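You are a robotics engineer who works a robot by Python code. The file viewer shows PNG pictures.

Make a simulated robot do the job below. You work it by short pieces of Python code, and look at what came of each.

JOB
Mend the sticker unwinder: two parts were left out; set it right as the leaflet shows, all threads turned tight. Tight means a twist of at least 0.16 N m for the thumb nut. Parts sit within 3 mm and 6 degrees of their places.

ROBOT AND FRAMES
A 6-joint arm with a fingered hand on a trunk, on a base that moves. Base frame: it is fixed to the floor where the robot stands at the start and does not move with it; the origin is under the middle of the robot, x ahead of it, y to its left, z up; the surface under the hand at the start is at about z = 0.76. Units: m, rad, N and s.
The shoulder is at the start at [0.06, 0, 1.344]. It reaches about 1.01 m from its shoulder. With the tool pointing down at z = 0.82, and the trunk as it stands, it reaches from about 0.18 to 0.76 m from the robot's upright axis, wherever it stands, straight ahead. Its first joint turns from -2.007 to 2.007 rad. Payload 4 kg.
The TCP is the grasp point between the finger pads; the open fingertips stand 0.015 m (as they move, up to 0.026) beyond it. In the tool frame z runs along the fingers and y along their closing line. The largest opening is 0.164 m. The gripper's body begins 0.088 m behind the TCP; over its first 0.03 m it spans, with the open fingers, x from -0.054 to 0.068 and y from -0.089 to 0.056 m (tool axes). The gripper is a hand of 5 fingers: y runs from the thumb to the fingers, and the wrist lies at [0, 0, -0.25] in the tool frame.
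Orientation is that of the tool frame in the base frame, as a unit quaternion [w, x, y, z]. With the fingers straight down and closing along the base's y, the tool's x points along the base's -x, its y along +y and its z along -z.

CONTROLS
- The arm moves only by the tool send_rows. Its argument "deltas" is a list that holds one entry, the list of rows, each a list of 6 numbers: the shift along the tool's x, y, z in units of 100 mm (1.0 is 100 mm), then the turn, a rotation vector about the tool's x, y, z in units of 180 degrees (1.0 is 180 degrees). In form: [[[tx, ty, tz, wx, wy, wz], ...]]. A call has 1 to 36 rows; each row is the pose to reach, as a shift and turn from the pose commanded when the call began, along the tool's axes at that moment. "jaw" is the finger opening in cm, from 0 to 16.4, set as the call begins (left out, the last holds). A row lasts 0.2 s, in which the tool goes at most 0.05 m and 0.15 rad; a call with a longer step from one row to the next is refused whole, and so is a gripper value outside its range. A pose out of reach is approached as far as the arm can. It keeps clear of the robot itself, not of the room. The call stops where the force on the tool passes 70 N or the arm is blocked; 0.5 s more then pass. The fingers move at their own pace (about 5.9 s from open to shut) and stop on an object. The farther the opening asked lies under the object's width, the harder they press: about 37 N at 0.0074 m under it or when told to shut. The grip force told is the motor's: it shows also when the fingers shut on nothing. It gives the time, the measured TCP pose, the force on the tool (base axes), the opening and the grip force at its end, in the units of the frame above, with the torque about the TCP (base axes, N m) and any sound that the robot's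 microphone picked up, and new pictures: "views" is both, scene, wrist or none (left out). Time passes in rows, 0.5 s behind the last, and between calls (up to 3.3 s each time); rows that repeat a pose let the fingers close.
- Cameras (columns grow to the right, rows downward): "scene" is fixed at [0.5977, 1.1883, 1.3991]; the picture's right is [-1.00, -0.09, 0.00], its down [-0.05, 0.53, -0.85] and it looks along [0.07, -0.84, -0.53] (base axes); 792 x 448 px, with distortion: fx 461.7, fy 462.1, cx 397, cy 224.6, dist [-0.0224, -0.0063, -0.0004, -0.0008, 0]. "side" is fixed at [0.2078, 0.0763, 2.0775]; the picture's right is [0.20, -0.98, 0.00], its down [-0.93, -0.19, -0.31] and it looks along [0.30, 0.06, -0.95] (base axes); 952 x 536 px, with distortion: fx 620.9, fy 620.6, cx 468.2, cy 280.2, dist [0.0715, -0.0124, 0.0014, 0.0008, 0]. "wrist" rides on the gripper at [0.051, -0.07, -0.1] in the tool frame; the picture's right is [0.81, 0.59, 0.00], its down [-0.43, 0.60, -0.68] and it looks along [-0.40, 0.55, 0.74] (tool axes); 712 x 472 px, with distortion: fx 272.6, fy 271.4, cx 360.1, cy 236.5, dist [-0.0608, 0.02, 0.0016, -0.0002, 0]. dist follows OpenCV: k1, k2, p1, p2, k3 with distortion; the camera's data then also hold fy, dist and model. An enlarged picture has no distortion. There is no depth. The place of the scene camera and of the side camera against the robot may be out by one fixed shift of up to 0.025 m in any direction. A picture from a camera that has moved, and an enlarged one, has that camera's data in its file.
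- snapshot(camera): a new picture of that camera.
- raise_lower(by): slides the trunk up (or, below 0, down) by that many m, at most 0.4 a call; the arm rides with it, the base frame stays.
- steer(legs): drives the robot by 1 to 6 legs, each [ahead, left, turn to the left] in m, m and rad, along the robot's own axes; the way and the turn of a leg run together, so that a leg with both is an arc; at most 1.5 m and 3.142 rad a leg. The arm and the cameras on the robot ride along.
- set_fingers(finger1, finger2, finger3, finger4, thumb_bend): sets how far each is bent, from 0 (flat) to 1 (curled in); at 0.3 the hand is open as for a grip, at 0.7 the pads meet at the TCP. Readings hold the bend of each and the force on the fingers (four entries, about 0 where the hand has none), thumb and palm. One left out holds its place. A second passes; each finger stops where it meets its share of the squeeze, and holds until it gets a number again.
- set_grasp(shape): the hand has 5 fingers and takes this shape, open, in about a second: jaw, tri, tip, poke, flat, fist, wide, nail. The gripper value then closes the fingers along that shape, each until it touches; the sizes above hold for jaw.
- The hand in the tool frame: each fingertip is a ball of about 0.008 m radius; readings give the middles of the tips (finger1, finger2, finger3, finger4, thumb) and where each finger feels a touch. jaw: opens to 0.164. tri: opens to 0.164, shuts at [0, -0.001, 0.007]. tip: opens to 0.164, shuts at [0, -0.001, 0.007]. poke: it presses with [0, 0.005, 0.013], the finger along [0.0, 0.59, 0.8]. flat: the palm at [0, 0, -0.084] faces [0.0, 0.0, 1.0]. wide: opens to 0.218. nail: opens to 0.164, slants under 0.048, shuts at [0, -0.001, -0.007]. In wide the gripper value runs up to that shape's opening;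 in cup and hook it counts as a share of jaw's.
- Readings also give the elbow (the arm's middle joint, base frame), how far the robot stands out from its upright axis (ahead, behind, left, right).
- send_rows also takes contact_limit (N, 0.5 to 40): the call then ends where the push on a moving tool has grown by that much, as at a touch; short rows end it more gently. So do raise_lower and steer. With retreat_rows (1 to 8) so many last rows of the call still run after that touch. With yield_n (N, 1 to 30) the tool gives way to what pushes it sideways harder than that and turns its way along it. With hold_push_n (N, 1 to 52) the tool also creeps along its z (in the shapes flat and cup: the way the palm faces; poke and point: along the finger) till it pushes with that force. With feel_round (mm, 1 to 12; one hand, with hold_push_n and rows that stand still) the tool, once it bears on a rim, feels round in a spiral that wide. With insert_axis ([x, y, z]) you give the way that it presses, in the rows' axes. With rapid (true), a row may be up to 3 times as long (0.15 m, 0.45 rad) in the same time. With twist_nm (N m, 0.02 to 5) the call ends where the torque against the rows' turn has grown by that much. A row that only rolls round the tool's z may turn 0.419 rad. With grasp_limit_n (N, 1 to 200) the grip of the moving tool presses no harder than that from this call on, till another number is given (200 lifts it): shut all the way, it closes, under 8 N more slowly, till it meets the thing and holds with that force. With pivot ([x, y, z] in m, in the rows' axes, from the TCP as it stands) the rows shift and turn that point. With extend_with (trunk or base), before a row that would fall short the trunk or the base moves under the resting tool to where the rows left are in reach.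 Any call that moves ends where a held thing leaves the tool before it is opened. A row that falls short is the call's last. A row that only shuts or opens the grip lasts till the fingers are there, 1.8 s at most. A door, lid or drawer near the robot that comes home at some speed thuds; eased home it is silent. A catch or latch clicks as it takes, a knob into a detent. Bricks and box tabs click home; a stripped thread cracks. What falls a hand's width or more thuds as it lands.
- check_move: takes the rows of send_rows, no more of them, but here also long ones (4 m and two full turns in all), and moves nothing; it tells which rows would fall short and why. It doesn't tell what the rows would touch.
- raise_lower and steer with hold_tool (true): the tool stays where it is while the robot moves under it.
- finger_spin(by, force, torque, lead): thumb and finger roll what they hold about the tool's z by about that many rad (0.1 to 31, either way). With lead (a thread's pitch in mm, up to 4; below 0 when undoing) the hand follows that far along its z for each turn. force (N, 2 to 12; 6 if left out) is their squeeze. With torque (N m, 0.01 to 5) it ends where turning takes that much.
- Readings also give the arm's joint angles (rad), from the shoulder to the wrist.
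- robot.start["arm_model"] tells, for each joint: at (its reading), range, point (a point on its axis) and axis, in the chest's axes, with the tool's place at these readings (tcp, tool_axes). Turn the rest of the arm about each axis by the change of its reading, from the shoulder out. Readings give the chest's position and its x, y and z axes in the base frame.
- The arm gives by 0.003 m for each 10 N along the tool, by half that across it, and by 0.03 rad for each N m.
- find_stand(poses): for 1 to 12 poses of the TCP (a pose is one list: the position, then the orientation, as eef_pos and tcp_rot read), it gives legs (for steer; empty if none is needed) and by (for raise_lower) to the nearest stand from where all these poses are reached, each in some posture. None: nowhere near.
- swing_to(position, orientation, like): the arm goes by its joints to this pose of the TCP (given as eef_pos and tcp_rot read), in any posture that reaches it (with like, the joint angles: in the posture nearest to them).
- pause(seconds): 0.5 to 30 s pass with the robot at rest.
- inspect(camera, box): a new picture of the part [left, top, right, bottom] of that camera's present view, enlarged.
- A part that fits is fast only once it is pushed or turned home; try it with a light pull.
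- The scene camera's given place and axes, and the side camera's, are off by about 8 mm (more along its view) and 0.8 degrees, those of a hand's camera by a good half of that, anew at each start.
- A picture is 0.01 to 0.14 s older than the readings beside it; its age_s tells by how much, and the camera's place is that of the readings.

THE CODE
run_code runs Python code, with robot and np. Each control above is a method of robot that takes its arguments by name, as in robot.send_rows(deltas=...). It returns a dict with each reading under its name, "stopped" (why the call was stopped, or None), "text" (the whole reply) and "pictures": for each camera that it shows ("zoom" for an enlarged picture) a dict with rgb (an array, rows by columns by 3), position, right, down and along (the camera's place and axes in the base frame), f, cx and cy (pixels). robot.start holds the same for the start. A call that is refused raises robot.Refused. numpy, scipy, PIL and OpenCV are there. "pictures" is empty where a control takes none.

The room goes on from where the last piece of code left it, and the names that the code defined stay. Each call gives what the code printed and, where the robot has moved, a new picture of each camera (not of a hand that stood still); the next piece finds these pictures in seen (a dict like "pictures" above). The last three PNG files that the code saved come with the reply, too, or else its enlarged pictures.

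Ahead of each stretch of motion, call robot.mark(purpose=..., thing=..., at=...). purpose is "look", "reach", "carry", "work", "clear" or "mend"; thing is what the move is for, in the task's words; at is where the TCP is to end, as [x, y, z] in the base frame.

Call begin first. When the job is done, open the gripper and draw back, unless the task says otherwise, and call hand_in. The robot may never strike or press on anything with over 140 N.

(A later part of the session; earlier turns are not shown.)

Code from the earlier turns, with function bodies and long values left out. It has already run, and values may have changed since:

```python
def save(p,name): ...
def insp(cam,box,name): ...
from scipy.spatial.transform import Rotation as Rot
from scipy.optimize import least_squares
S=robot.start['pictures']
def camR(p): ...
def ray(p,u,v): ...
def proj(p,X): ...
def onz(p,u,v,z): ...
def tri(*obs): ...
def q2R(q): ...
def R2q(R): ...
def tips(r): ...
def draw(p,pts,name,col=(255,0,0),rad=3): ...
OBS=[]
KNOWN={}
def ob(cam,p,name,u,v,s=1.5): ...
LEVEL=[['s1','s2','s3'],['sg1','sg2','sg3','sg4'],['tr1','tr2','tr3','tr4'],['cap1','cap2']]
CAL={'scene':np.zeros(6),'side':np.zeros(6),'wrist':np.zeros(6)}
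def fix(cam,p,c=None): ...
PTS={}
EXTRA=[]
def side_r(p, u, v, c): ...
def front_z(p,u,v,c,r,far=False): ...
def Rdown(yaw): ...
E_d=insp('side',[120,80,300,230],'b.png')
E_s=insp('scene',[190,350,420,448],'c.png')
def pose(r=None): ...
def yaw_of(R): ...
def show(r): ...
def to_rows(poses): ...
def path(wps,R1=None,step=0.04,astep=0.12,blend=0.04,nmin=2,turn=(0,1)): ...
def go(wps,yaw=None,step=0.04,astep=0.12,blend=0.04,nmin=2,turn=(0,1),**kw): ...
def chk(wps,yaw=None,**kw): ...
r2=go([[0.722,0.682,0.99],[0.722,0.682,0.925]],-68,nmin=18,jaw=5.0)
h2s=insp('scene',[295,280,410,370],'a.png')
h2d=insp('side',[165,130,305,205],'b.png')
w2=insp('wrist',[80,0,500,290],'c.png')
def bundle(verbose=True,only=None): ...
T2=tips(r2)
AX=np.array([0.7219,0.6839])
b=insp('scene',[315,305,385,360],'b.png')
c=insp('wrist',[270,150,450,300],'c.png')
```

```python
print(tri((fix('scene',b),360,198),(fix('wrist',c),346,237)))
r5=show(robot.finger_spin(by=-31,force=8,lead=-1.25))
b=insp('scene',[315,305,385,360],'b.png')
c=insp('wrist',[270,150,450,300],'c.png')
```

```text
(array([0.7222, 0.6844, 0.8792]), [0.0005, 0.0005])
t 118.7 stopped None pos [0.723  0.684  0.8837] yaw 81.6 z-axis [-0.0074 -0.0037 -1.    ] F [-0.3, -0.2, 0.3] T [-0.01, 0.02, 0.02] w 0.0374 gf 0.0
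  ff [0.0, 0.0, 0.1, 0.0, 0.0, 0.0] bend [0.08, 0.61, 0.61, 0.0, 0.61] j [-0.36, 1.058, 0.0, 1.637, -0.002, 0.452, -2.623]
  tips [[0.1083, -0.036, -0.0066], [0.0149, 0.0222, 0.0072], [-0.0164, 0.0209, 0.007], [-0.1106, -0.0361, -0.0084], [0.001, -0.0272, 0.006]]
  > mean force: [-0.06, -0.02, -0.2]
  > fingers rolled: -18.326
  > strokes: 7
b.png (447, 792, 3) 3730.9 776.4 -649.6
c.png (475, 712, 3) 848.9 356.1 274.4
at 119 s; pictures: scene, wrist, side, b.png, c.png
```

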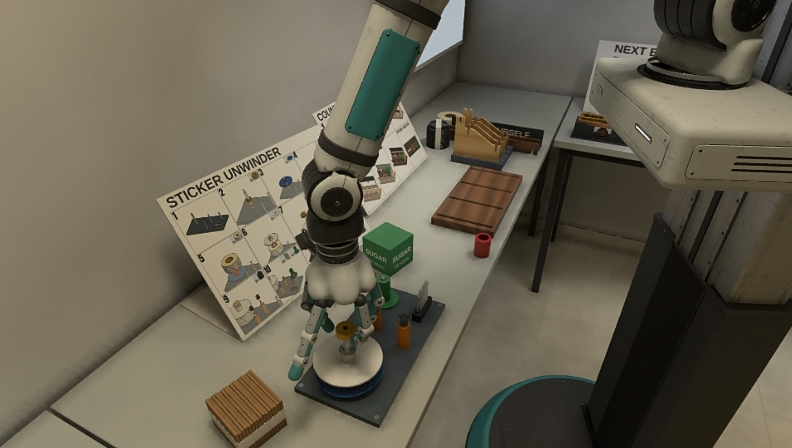

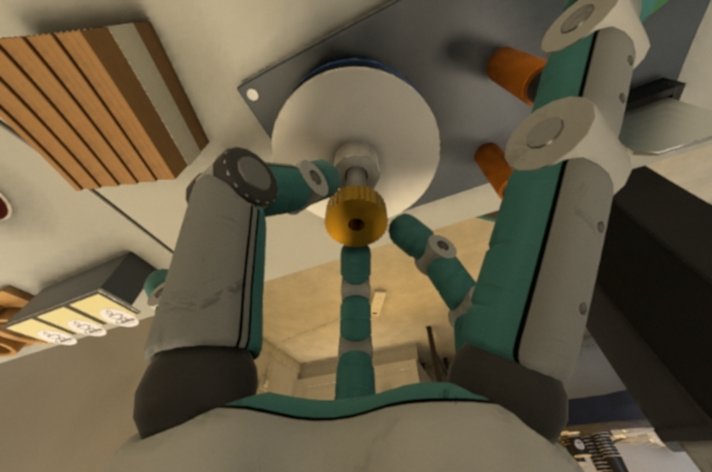

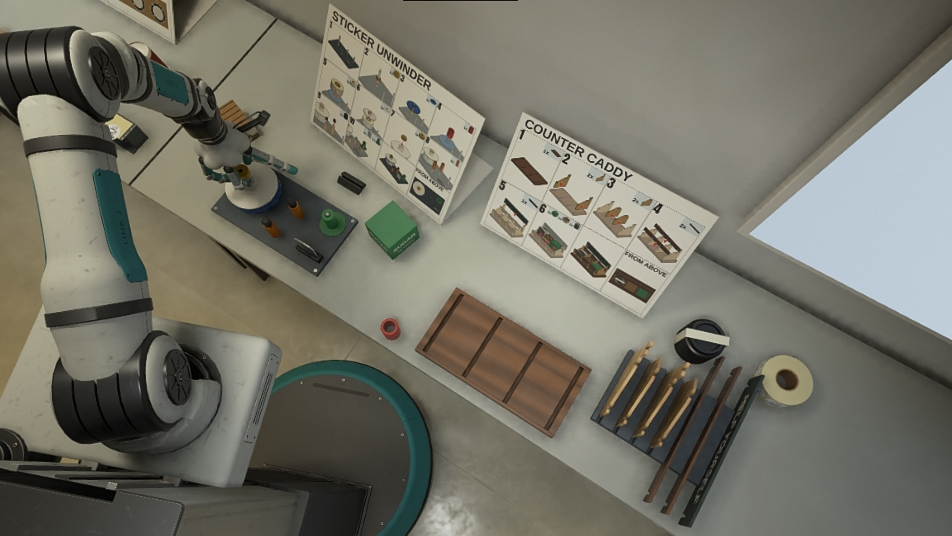

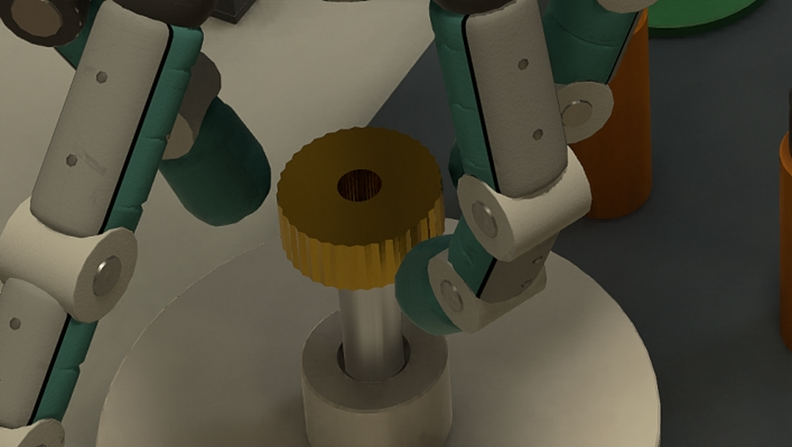

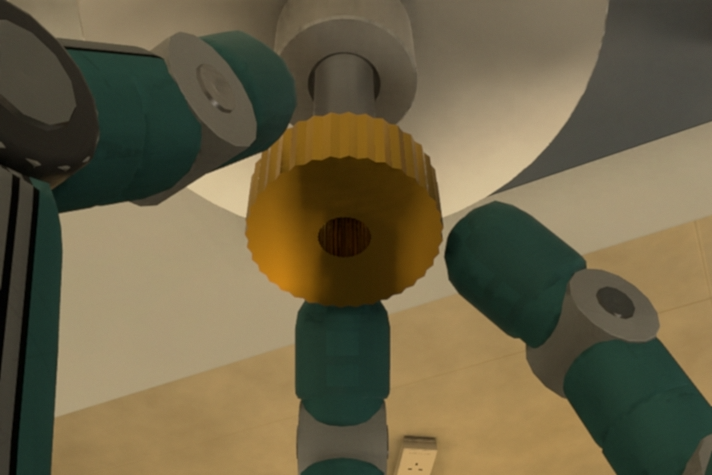

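```python
print(tri((fix('scene',b),359,185),(fix('wrist',c),344,236)))
r6=show(robot.finger_spin(by=-31,force=8,lead=-1.25))
b=insp('scene',[315,305,385,360],'b.png')
c=insp('wrist',[270,150,450,300],'c.png')
```

```text
(array([0.723 , 0.6849, 0.8819]), [0.0013, 0.0013])
t 133.5 stopped it has come off its thread and is still held pos [0.7243 0.6871 0.8875] yaw 81.7 z-axis [-0.013  -0.0033 -0.9999] F [0.2, -0.3, 0.1] T [0.0, 0.0, 0.01] w 0.0292 gf 8.4
  ff [0.0, 4.0, 4.3, 0.0, 7.0, 0.0] bend [0.27, 0.64, 0.64, 0.25, 0.63] j [-0.36, 1.051, 0.0, 1.637, 0.005, 0.464, -2.632]
  tips [[0.089, -0.0292, 0.0041], [0.0138, 0.0175, 0.0057], [-0.0121, 0.017, 0.0051], [-0.0923, -0.0297, 0.0044], [-0.0005, -0.0223, 0.0066]]
  > touch: [-, [0.0099, 0.0121, 0.0058], [-0.0084, 0.0121, 0.0064], -, [0.0002, -0.016, 0.0052]]
  > fingers rolled: -3.142
  > strokes: 2
  > stopped: it has come off its thread and is still held
b.png (447, 792, 3) 3730.9 776.4 -649.6
c.png (475, 712, 3) 848.9 356.1 274.4
at 134 s; pictures: scene, wrist, side, b.png, c.png
```

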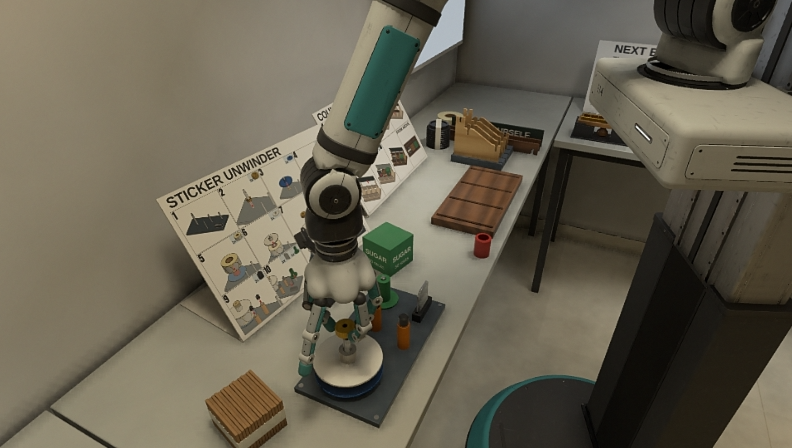

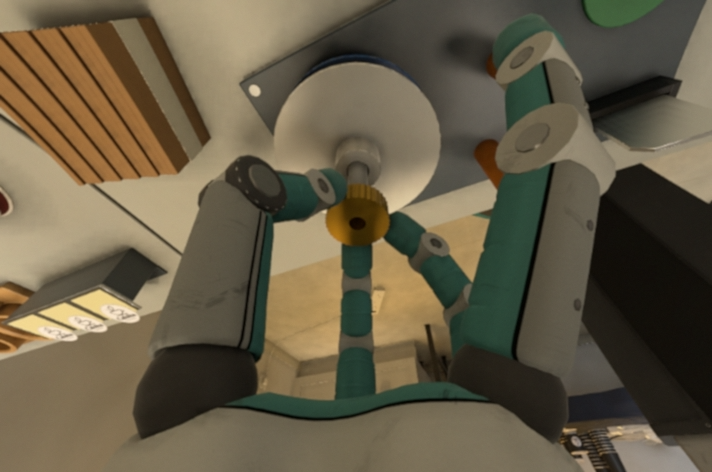

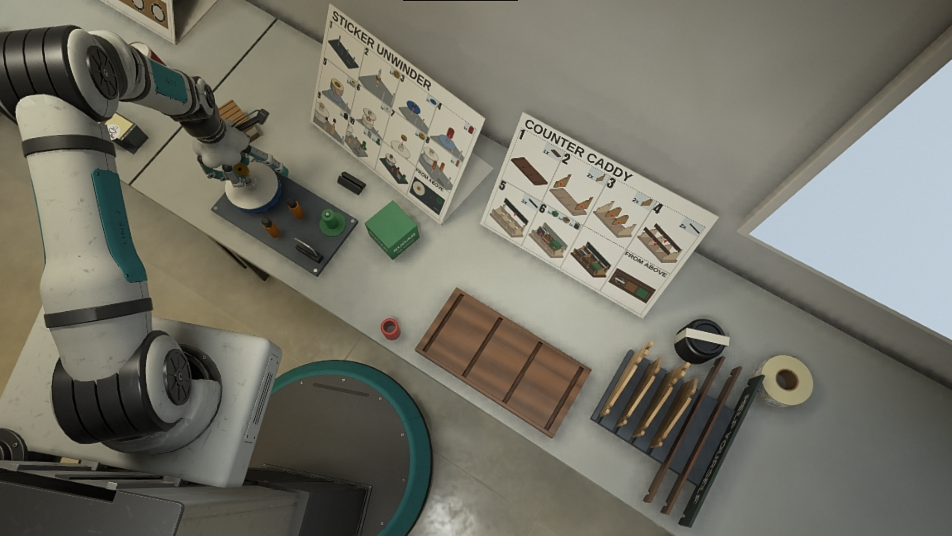

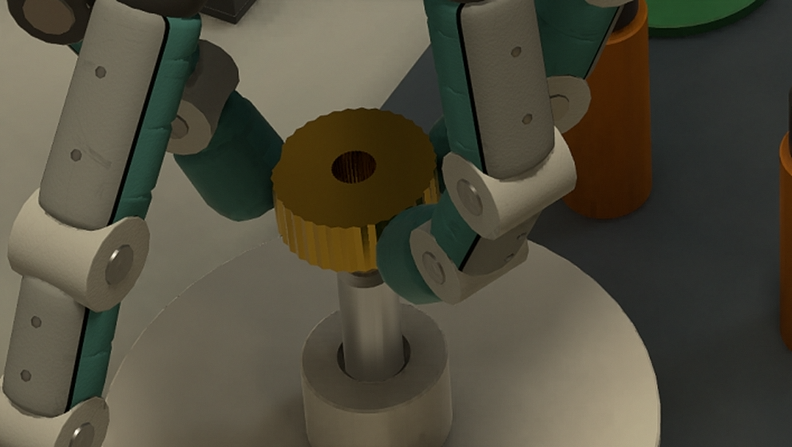

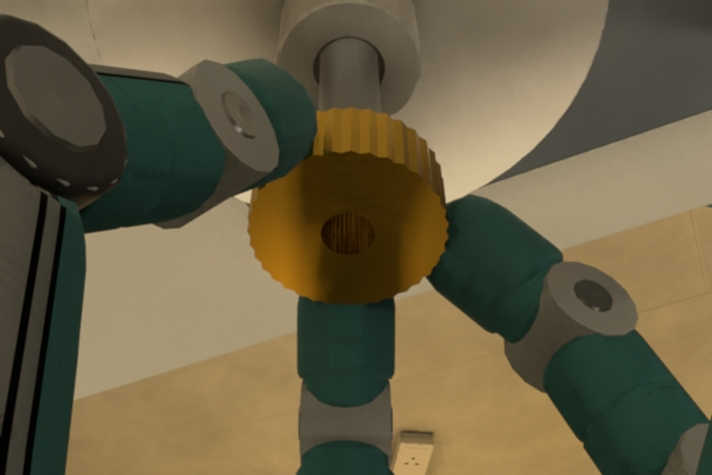

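```python
p_,R_=pose(r6); X=tri((fix('scene',b),353.5,166),(fix('wrist',c),348,233))[0]; print('nut top',X,'in tool',R_.T@(X-p_))
CMD={'p':np.array([0.7228,0.6852,0.8875]),'R':Rot.from_rotvec([0,0.005,0]).as_matrix()@Rdown(np.radians(81.6))}
def pose(r=None):
    if r is None: return CMD['p'].copy(),CMD['R'].copy()
    return np.array(r['eef_pos'],float),q2R(r['tcp_rot'])
def upd(r,pt=None,Rt=None,g=0.4,freez=False):
    p,R=pose(r)
    if pt is None: CMD['p'],CMD['R']=p,R; return
    q=pt+g*(p-pt)
    if freez: q[2]=p[2]
    CMD['p']=q; CMD['R']=Rt@Rot.from_rotvec(g*Rot.from_matrix(Rt.T@R).as_rotvec()).as_matrix()
def run(ps,g=0.4,**kw):
    rows=to_rows(ps); assert len(rows)<=36,len(rows)
    kw.setdefault('views','none')
    r=robot.send_rows(deltas=[rows],**kw); p,R=pose(r); pt,Rt=ps[-1]
    if np.linalg.norm((p-pt)[:2])>0.005 or Rot.from_matrix(Rt.T@R).magnitude()>0.04 or 'feel_round' in kw or 'yield_n' in kw: upd(r)
    else: upd(r,pt,Rt,g,freez=bool(r['stopped']) or 'hold_push_n' in kw or abs(p[2]-pt[2])>0.004)
    return show(r)
def go(wps,yaw=None,step=0.04,astep=0.12,blend=0.04,nmin=2,turn=(0,1),**kw):
    R1=None if yaw is None else Rdown(np.radians(yaw))
    return run(path(wps,R1,step,astep,blend,nmin,turn),**kw)
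def stay(n=1,**kw): return run([pose()]*n,g=0.15,**kw)
NUTSPOT=np.array([0.553,0.39])
p0=pose()[0]; W=[[p0[0],p0[1],0.94],[*NUTSPOT,0.92],[*NUTSPOT,0.786]]
chk(W,-62,astep=0.14,turn=(0.05,0.8))
```

```text
nut top [0.7237 0.6842 0.8865] in tool [0.0029 0.0001 0.001 ]
30 every row is in reach
fingertips at the last pose, as now bent (base frame): [[0.486, 0.454, 0.784], [0.563, 0.409, 0.782], [0.574, 0.387, 0.782], [0.57, 0.294, 0.784], [0.534, 0.379, 0.782]]
at 134 s; pictures: scene, wrist, side
```

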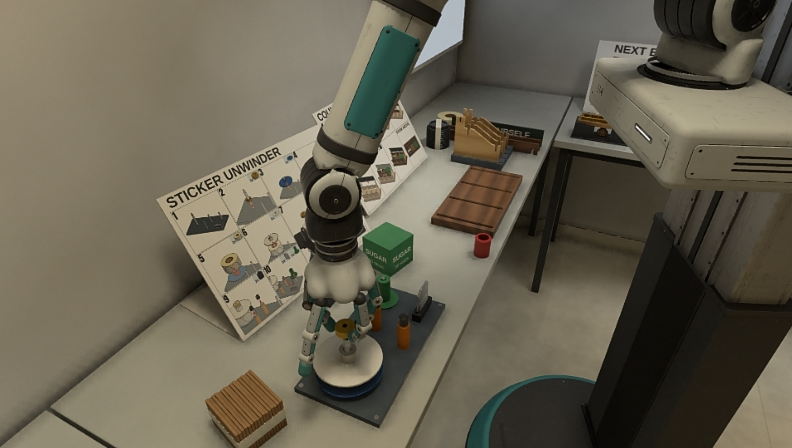

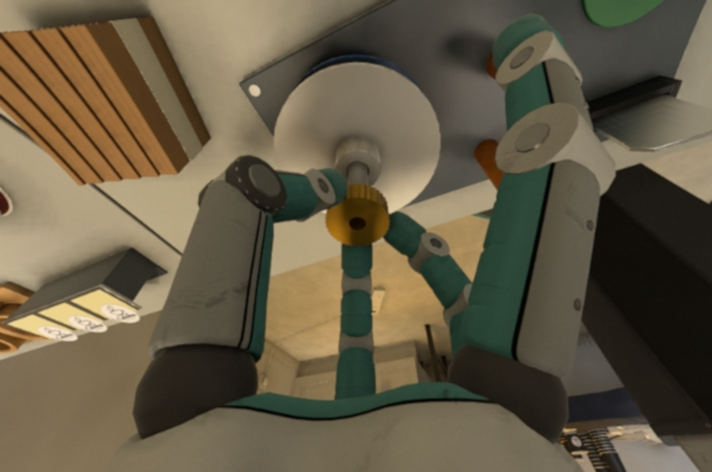

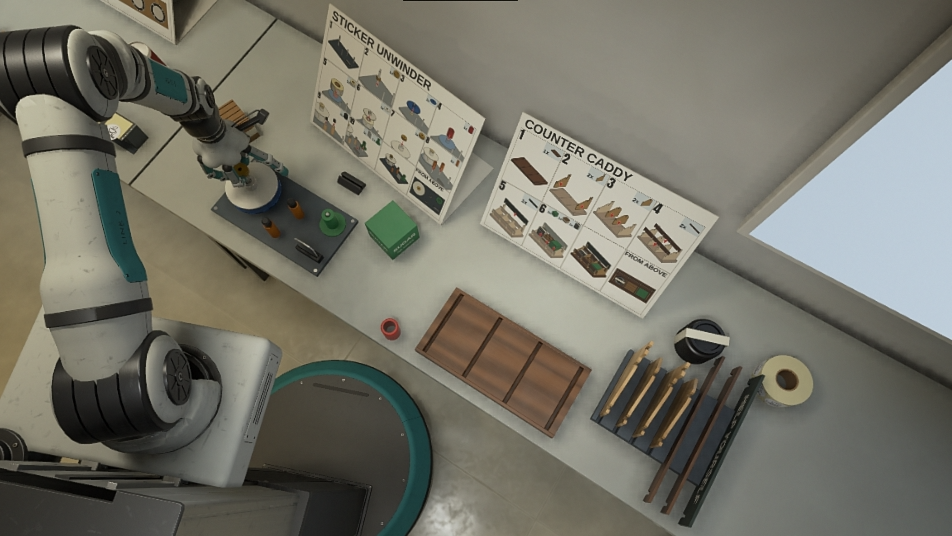

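```python
robot.mark(purpose='carry',thing='thumb nut',at=[*map(float,NUTSPOT),0.774])
r7=go(W,-62,astep=0.14,turn=(0.05,0.8),jaw=0,grasp_limit_n=10)
if not r7['stopped'] and r7['width']>0.025:
    r8=go([[*NUTSPOT,0.769]],-62,step=0.002,contact_limit=2.5)
b=insp('scene',[400,250,500,320],'b.png')
c=insp('wrist',[270,150,450,300],'c.png')
stud_s=insp('scene',[315,315,385,370],'a.png')
```

```text
t 140.6 stopped None pos [0.5526 0.3889 0.789 ] yaw -62.1 z-axis [-0.0069 -0.0075 -0.9999] F [-0.5, -0.6, -1.3] T [0.02, 0.01, 0.01] w 0.0296 gf 9.6
  ff [0.1, 4.9, 5.1, 0.0, 8.3, 0.1] bend [0.27, 0.64, 0.64, 0.25, 0.63] j [0.304, 1.171, 0.0, 2.056, 0.096, -0.084, -0.878]
  tips [[0.089, -0.0292, 0.0041], [0.012, 0.0168, 0.0052], [-0.0117, 0.0164, 0.0061], [-0.0923, -0.0297, 0.0044], [0.0001, -0.0215, 0.0061]]
  > touch: [-, [0.0096, 0.0116, 0.0059], [-0.0095, 0.0116, 0.0058], -, [0.0001, -0.0158, 0.0055]]
  > joints allow a turn about the tool's z of: [3.84, -2.269]
t 143.2 stopped stopped in row 10: the force on the tool changed by as much as was asked; the commanded pose now lies on the row's line, as far along as the tool got pos [0.5536 0.3905 0.775 ] yaw -62.0 z-axis [-0.0072 -0.0003 -1.    ] F [0.2, 0.9, 0.2] T [0.01, -0.01, 0.0] w 0.0302 gf 9.6
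  ff [0.0, 5.4, 5.6, 0.0, 8.9, 0.0] bend [0.27, 0.64, 0.64, 0.25, 0.63] j [0.304, 1.208, 0.0, 2.025, 0.007, -0.084, -0.789]
  tips [[0.089, -0.0292, 0.0041], [0.0126, 0.0182, 0.006], [-0.012, 0.0165, 0.0059], [-0.0923, -0.0297, 0.0044], [0.0001, -0.0215, 0.0061]]
  > touch: [-, [0.0101, 0.0126, 0.006], [-0.0094, 0.0113, 0.0058], -, [-0.0001, -0.0156, 0.0063]]
  > joints allow a turn about the tool's z of: [3.84, -2.269]
  > stopped in row 10: the force on the tool changed by as much as was asked; the commanded pose now lies on the row's line, as far along as the tool got
b.png (447, 792, 3) 2939.7 57.4 -161.7
c.png (475, 712, 3) 848.9 356.1 274.4
a.png (447, 792, 3) 3730.9 776.4 -730.9
at 143 s; pictures: scene, wrist, side, b.png, c.png, a.png
```

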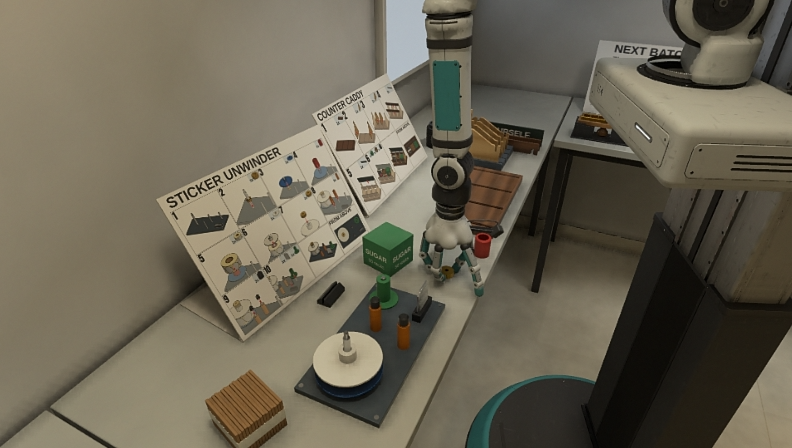

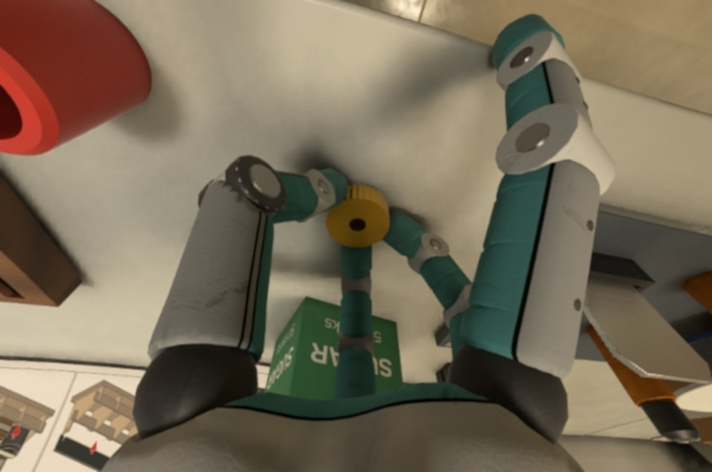

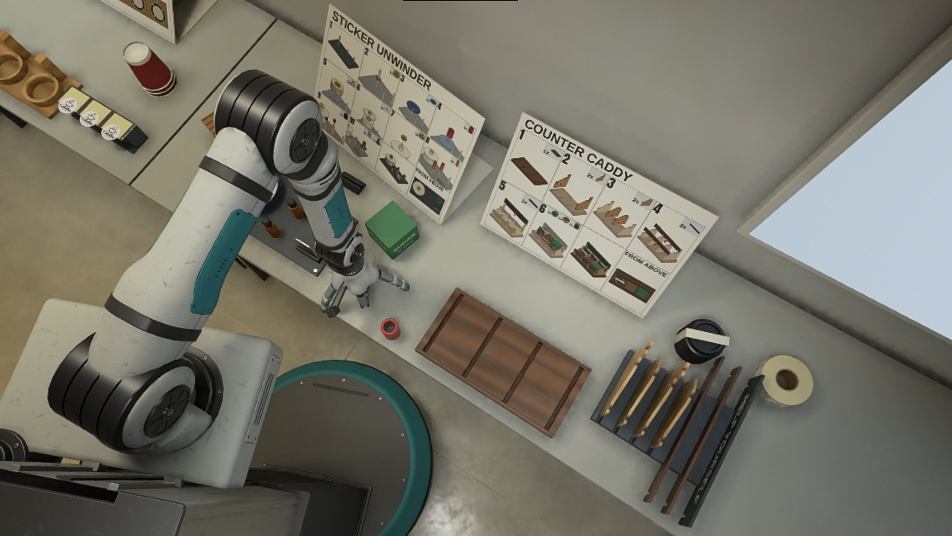

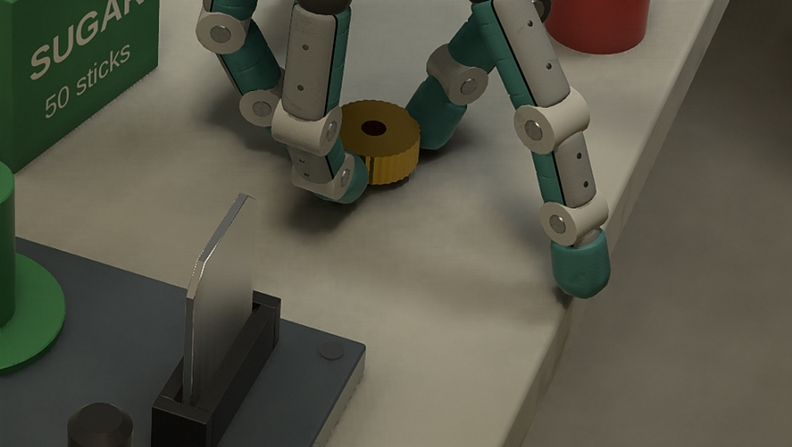

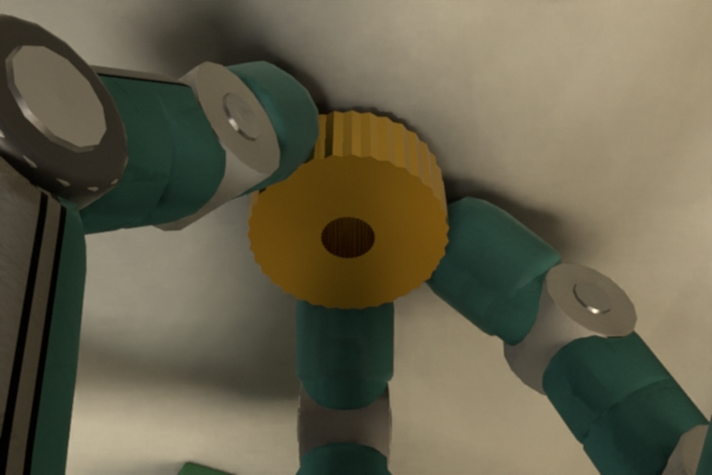

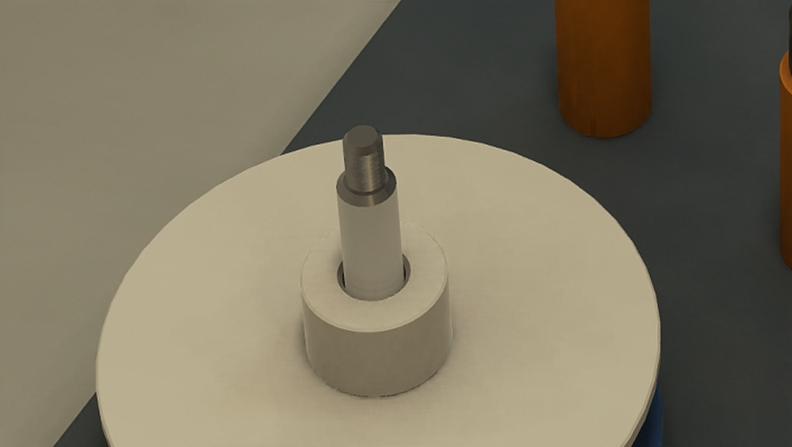

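```python
robot.mark(purpose='clear',thing='thumb nut',at=[*map(float,NUTSPOT),0.776])
stay(2,jaw=4.3)
robot.mark(purpose='reach',thing='white top disc',at=[*map(float,AX),0.832])
p0=pose()[0]
r9=go([[p0[0],p0[1],0.92],[*AX,0.935],[*AX,0.832]],-62,step=0.035)
b=insp('scene',[305,315,395,385],'b.png')
c=insp('wrist',[270,130,450,330],'c.png')
nut_t_s=insp('scene',[425,255,470,290],'a.png')
```

```text
t 144.9 stopped None pos [0.5534 0.3905 0.7749] yaw -62.0 z-axis [-0.0089  0.0007 -1.    ] F [0.1, 0.4, 1.0] T [0.03, -0.01, -0.01] w 0.0434 gf 0.0
  ff [0.1, 0.4, 0.1, 0.1, 0.0, 0.0] bend [0.0, 0.59, 0.6, 0.0, 0.59] j [0.304, 1.208, 0.0, 2.025, 0.005, -0.084, -0.787]
  tips [[0.1117, -0.0372, -0.0114], [0.0171, 0.0238, 0.0067], [-0.0169, 0.0234, 0.0059], [-0.1099, -0.035, -0.0079], [-0.0003, -0.0288, 0.0061]]
  > mean force: [0.15, 0.05, 0.28]
  > touch: [-, [0.0127, 0.0257, 0.0165], -, -, -]
  > joints allow a turn about the tool's z of: [3.84, -2.269]
t 149.7 stopped None pos [0.7199 0.686  0.8345] yaw -62.0 z-axis [-0.0021 -0.0034 -1.    ] F [0.3, 0.6, 0.1] T [-0.03, 0.0, -0.01] w 0.042 gf 0.0
  ff [0.1, 0.0, 0.0, 0.0, 0.0, 0.0] bend [0.0, 0.59, 0.6, 0.0, 0.6] j [-0.363, 1.176, 0.0, 1.571, -0.005, 0.396, -0.11]
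  tips [[0.1117, -0.0372, -0.0114], [0.0178, 0.0237, 0.0072], [-0.0169, 0.0234, 0.0059], [-0.1127, -0.0369, -0.0115], [-0.0006, -0.0303, 0.0069]]
  > joints allow a turn about the tool's z of: [3.142, -2.793]
b.png (447, 792, 3) 2929.3 694.9 -573.9
c.png (475, 712, 3) 634.9 356.1 253.4
a.png (447, 792, 3) 5879.3 -248.2 -386.8
at 150 s; pictures: scene, wrist, side, b.png, c.png, a.png
```

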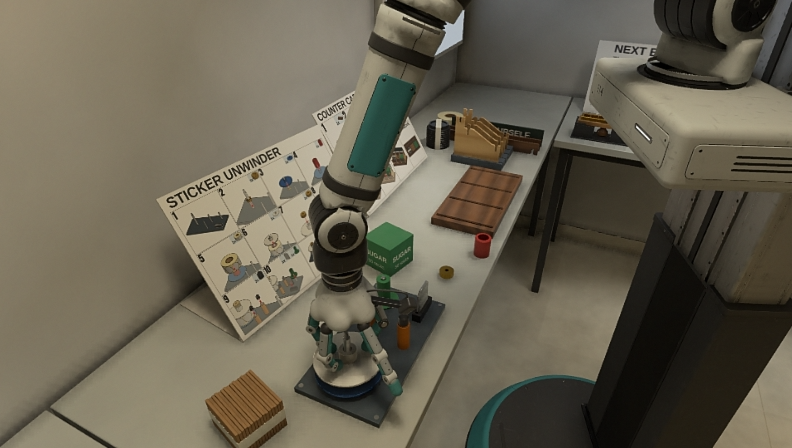

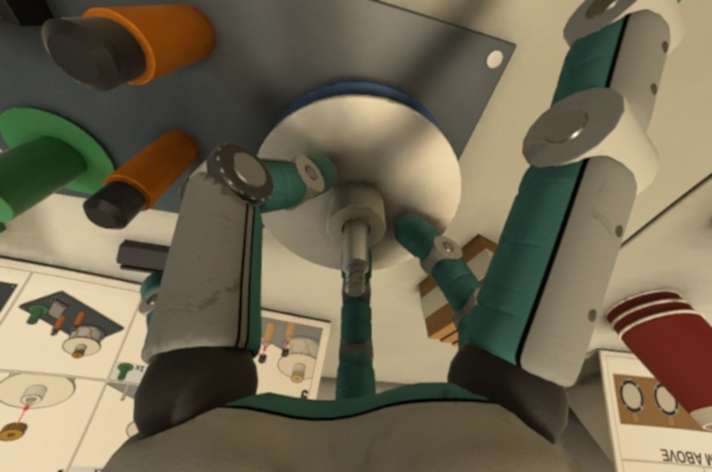

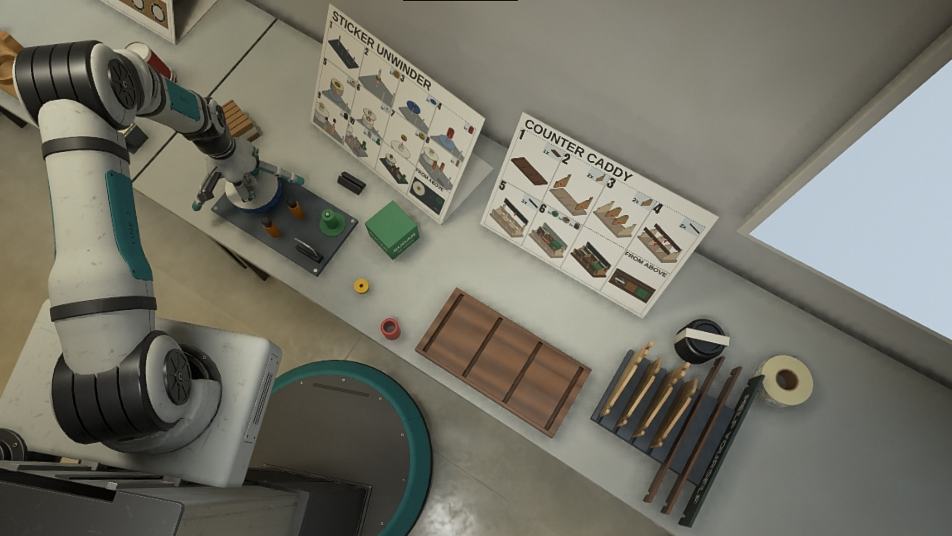

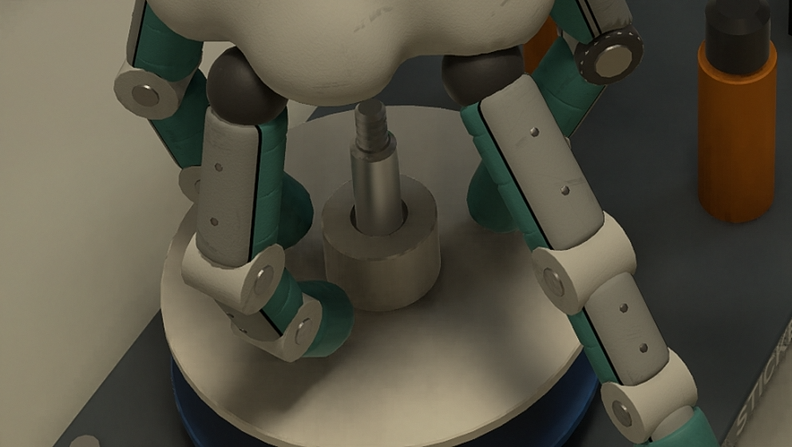

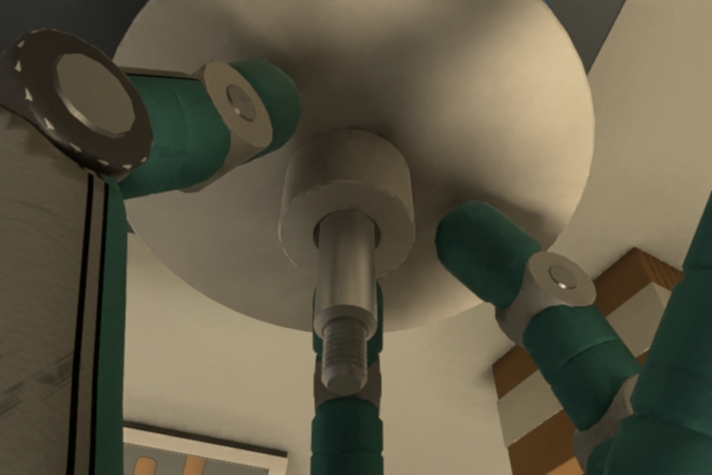

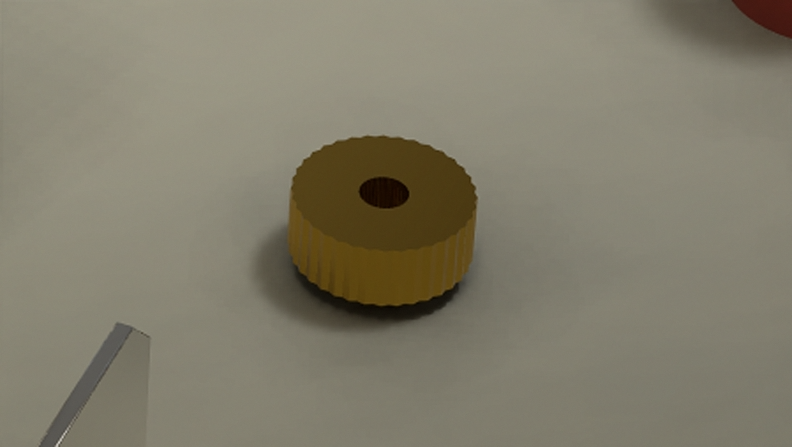

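```python
Es,Ed=fix('scene',E_s),fix('side',E_d)
print(tri((Es,338,341),(Ed,543,272)))
cz=side_r(Es,318,253,onz(Es,338,341,0.7605)); print(cz,[onz(Es,*uv,cz[1]) for uv in [(210,149),(318,253),(165,377),(54,253)]])
print('table corner',onz(Ed,198,383,0.7605),onz(Ed,335,222,0.7605),onz(Ed,440,535,0.7605))
print('stud top',tri((fix('scene',stud_s),362,137),(fix('wrist',c),345,380)))
robot.mark(purpose='reach',thing='white top disc',at=[*map(float,AX),0.832])
r10=go([[*AX,0.8315]],-62,nmin=5,jaw=0,grasp_limit_n=15)
b=insp('scene',[305,315,395,385],'b.png')
c=insp('wrist',[270,130,450,330],'c.png')
```

```text
(array([0.8056, 0.782 , 0.7594]), [0.0006, 0.0006])
(-0.0003, 0.8247) [array([0.8716, 0.7319, 0.8247]), array([0.8049, 0.783 , 0.8247]), array([0.85  , 0.8451, 0.8247]), array([0.9201, 0.7922, 0.8247])]
table corner [0.6809 0.9773 0.7605] [0.8129 0.9308 0.7605] [0.6113 0.7855 0.7605]
stud top (array([0.7219, 0.6841, 0.8723]), [0.0003, 0.0003])
t 151.8 stopped None pos [0.7203 0.6844 0.8322] yaw -62.0 z-axis [ 0.0007 -0.0027 -1.    ] F [0.3, 2.1, 2.3] T [0.04, -0.02, 0.02] w 0.0231 gf 15.1
  ff [0.0, 10.0, 9.9, 0.0, 14.8, 0.0] bend [0.17, 0.64, 0.64, 0.25, 0.65] j [-0.361, 1.18, 0.0, 1.566, -0.005, 0.394, -0.113]
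  tips [[0.1001, -0.032, -0.0002], [0.0116, 0.0156, 0.0074], [-0.0123, 0.017, 0.0066], [-0.0928, -0.0301, 0.0036], [0.0, -0.0194, 0.0061]]
  > touch: [-, [0.0096, 0.012, 0.0075], [-0.0096, 0.013, 0.0069], -, [-0.0005, -0.0135, 0.0054]]
  > joints allow a turn about the tool's z of: [3.142, -2.793]
b.png (447, 792, 3) 2929.3 694.9 -573.9
c.png (475, 712, 3) 634.9 356.1 253.4
at 152 s; pictures: scene, wrist, side, b.png, c.png
```

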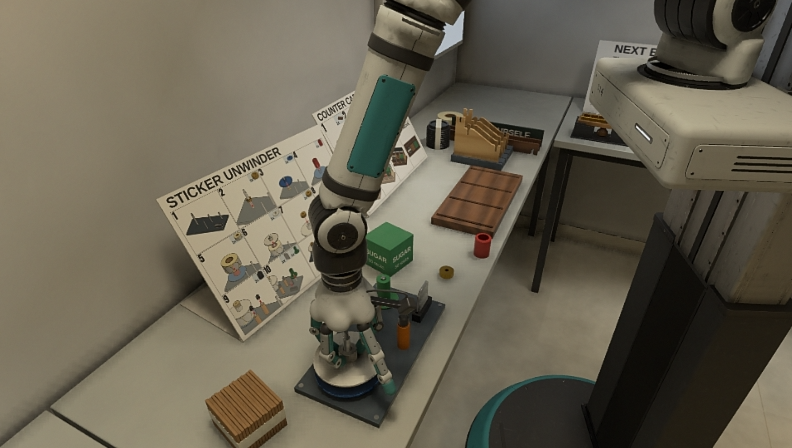

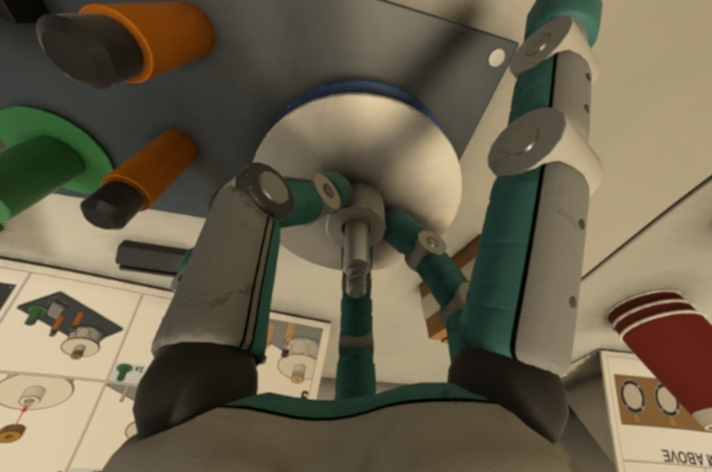

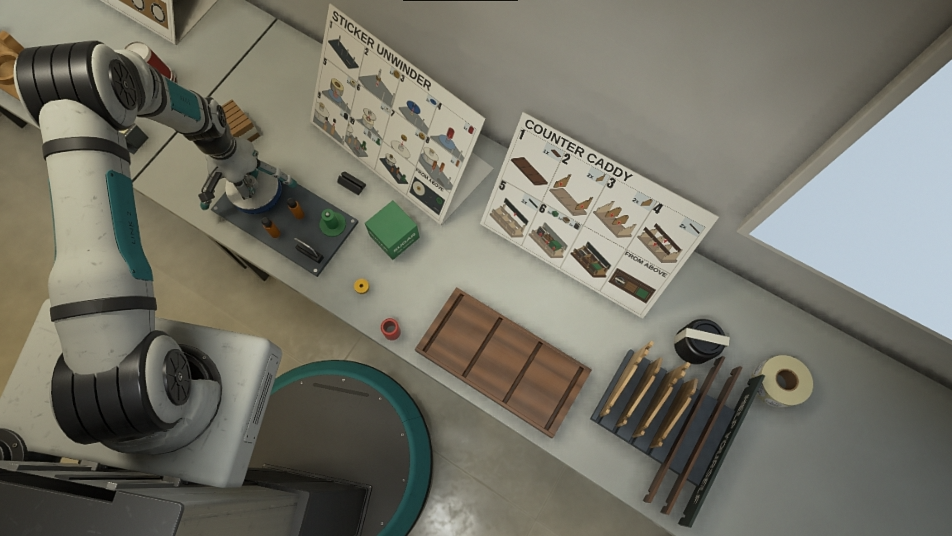

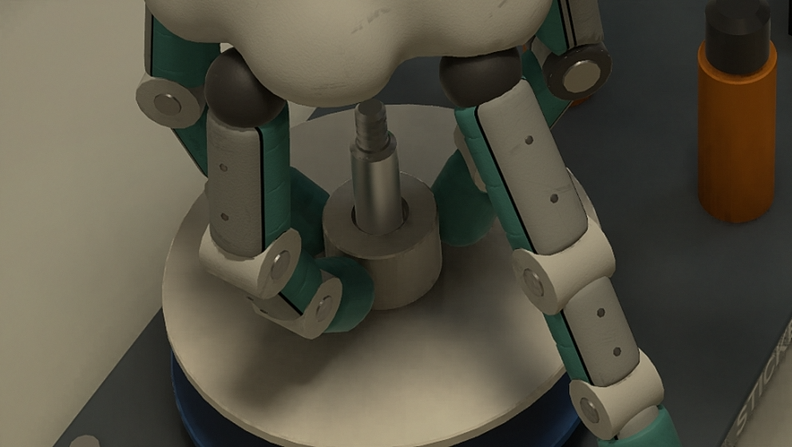

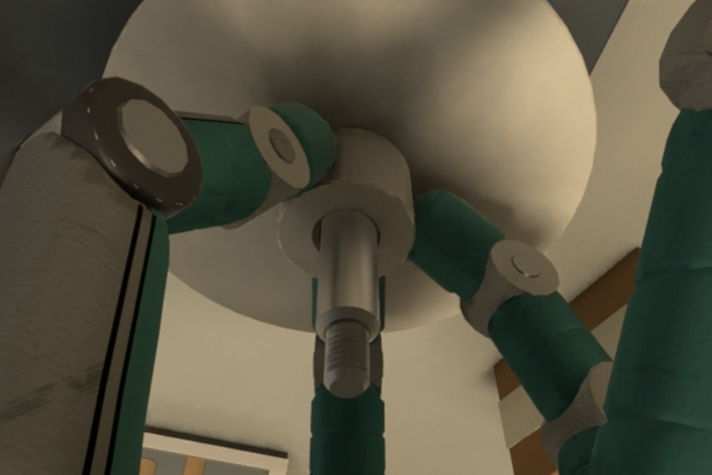

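```python
DISCSPOT=np.array([0.732,0.876])
robot.mark(purpose='carry',thing='white top disc',at=[*map(float,DISCSPOT),0.783])
p0=pose()[0]
r11=go([[p0[0],p0[1],0.90]],-62,step=0.006,contact_limit=8)
if not r11['stopped']:
    r12=go([[p0[0],p0[1],0.925],[*DISCSPOT,0.915],[*DISCSPOT,0.795]],-62,step=0.03)
    r13=go([[*DISCSPOT,0.777]],-62,step=0.002,contact_limit=3)
hub_s=insp('scene',[305,320,395,400],'a.png')
hub_d=insp('side',[215,160,295,220],'b.png')
c=insp('wrist',[240,70,480,290],'c.png')
```

```text
t 155.2 stopped None pos [0.7216 0.6832 0.9003] yaw -62.0 z-axis [-0.0024  0.0038 -1.    ] F [0.3, -0.5, -0.3] T [0.02, -0.01, 0.0] w 0.0231 gf 15.0
  ff [0.1, 8.7, 10.3, 0.0, 14.9, 0.1] bend [0.17, 0.64, 0.63, 0.27, 0.65] j [-0.356, 1.014, 0.0, 1.67, 0.014, 0.454, -0.134]
  tips [[0.1001, -0.032, -0.0002], [0.0112, 0.0168, 0.0073], [-0.0127, 0.0172, 0.0072], [-0.0892, -0.0291, 0.0054], [0.0, -0.0194, 0.0061]]
  > touch: [-, [0.0077, 0.0124, 0.0069], [-0.0097, 0.0124, 0.0066], -, [0.0009, -0.0135, 0.006]]
  > joints allow a turn about the tool's z of: [3.142, -2.793]
t 158.5 stopped None pos [0.7317 0.8739 0.7939] yaw -62.0 z-axis [-0.0024  0.0038 -1.    ] F [0.6, 0.2, -0.9] T [0.0, 0.0, 0.03] w 0.0231 gf 15.5
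  ff [0.0, 9.0, 9.7, 0.1, 14.6, 0.0] bend [0.17, 0.64, 0.64, 0.27, 0.65] j [-0.634, 1.47, 0.0, 1.007, 0.01, 0.661, 0.148]
  tips [[0.1001, -0.032, -0.0002], [0.0116, 0.0157, 0.0071], [-0.012, 0.0171, 0.0064], [-0.0892, -0.0291, 0.0054], [0.0, -0.0194, 0.0061]]
  > touch: [-, [0.0084, 0.0126, 0.0076], [-0.01, 0.0127, 0.0066], -, [-0.0004, -0.0138, 0.0054]]
  > joints allow a turn about the tool's z of: [2.793, -3.142]
t 160.7 stopped stopped in row 9: the force on the tool changed by as much as was asked; the commanded pose now lies on the row's line, as far along as the tool got pos [0.7317 0.8755 0.7835] yaw -62.0 z-axis [-0.0024  0.0038 -1.    ] F [-0.8, 0.6, -0.3] T [0.04, 0.02, -0.01] w 0.0231 gf 14.6
  ff [0.0, 9.1, 9.9, 0.0, 15.3, 0.1] bend [0.17, 0.64, 0.64, 0.27, 0.65] j [-0.634, 1.504, 0.0, 0.969, 0.009, 0.665, 0.148]
  tips [[0.1001, -0.032, -0.0002], [0.0116, 0.0157, 0.0071], [-0.012, 0.0171, 0.0064], [-0.0892, -0.0291, 0.0054], [0.0, -0.0194, 0.0061]]
  > touch: [-, [0.0089, 0.012, 0.0068], [-0.0091, 0.0137, 0.0072], -, [0.0008, -0.0142, 0.0058]]
  > joints allow a turn about the tool's z of: [2.793, -3.142]
  > stopped in row 9: the force on the tool changed by as much as was asked; the commanded pose now lies on the row's line, as far along as the tool got
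a.png (447, 792, 3) 2560.4 657.3 -529.4
b.png (537, 952, 3) 5577.6 2374.0 1073.3
c.png (475, 712, 3) 569.1 356.0 361.2
at 161 s; pictures: scene, wrist, side, a.png, b.png, c.png
```

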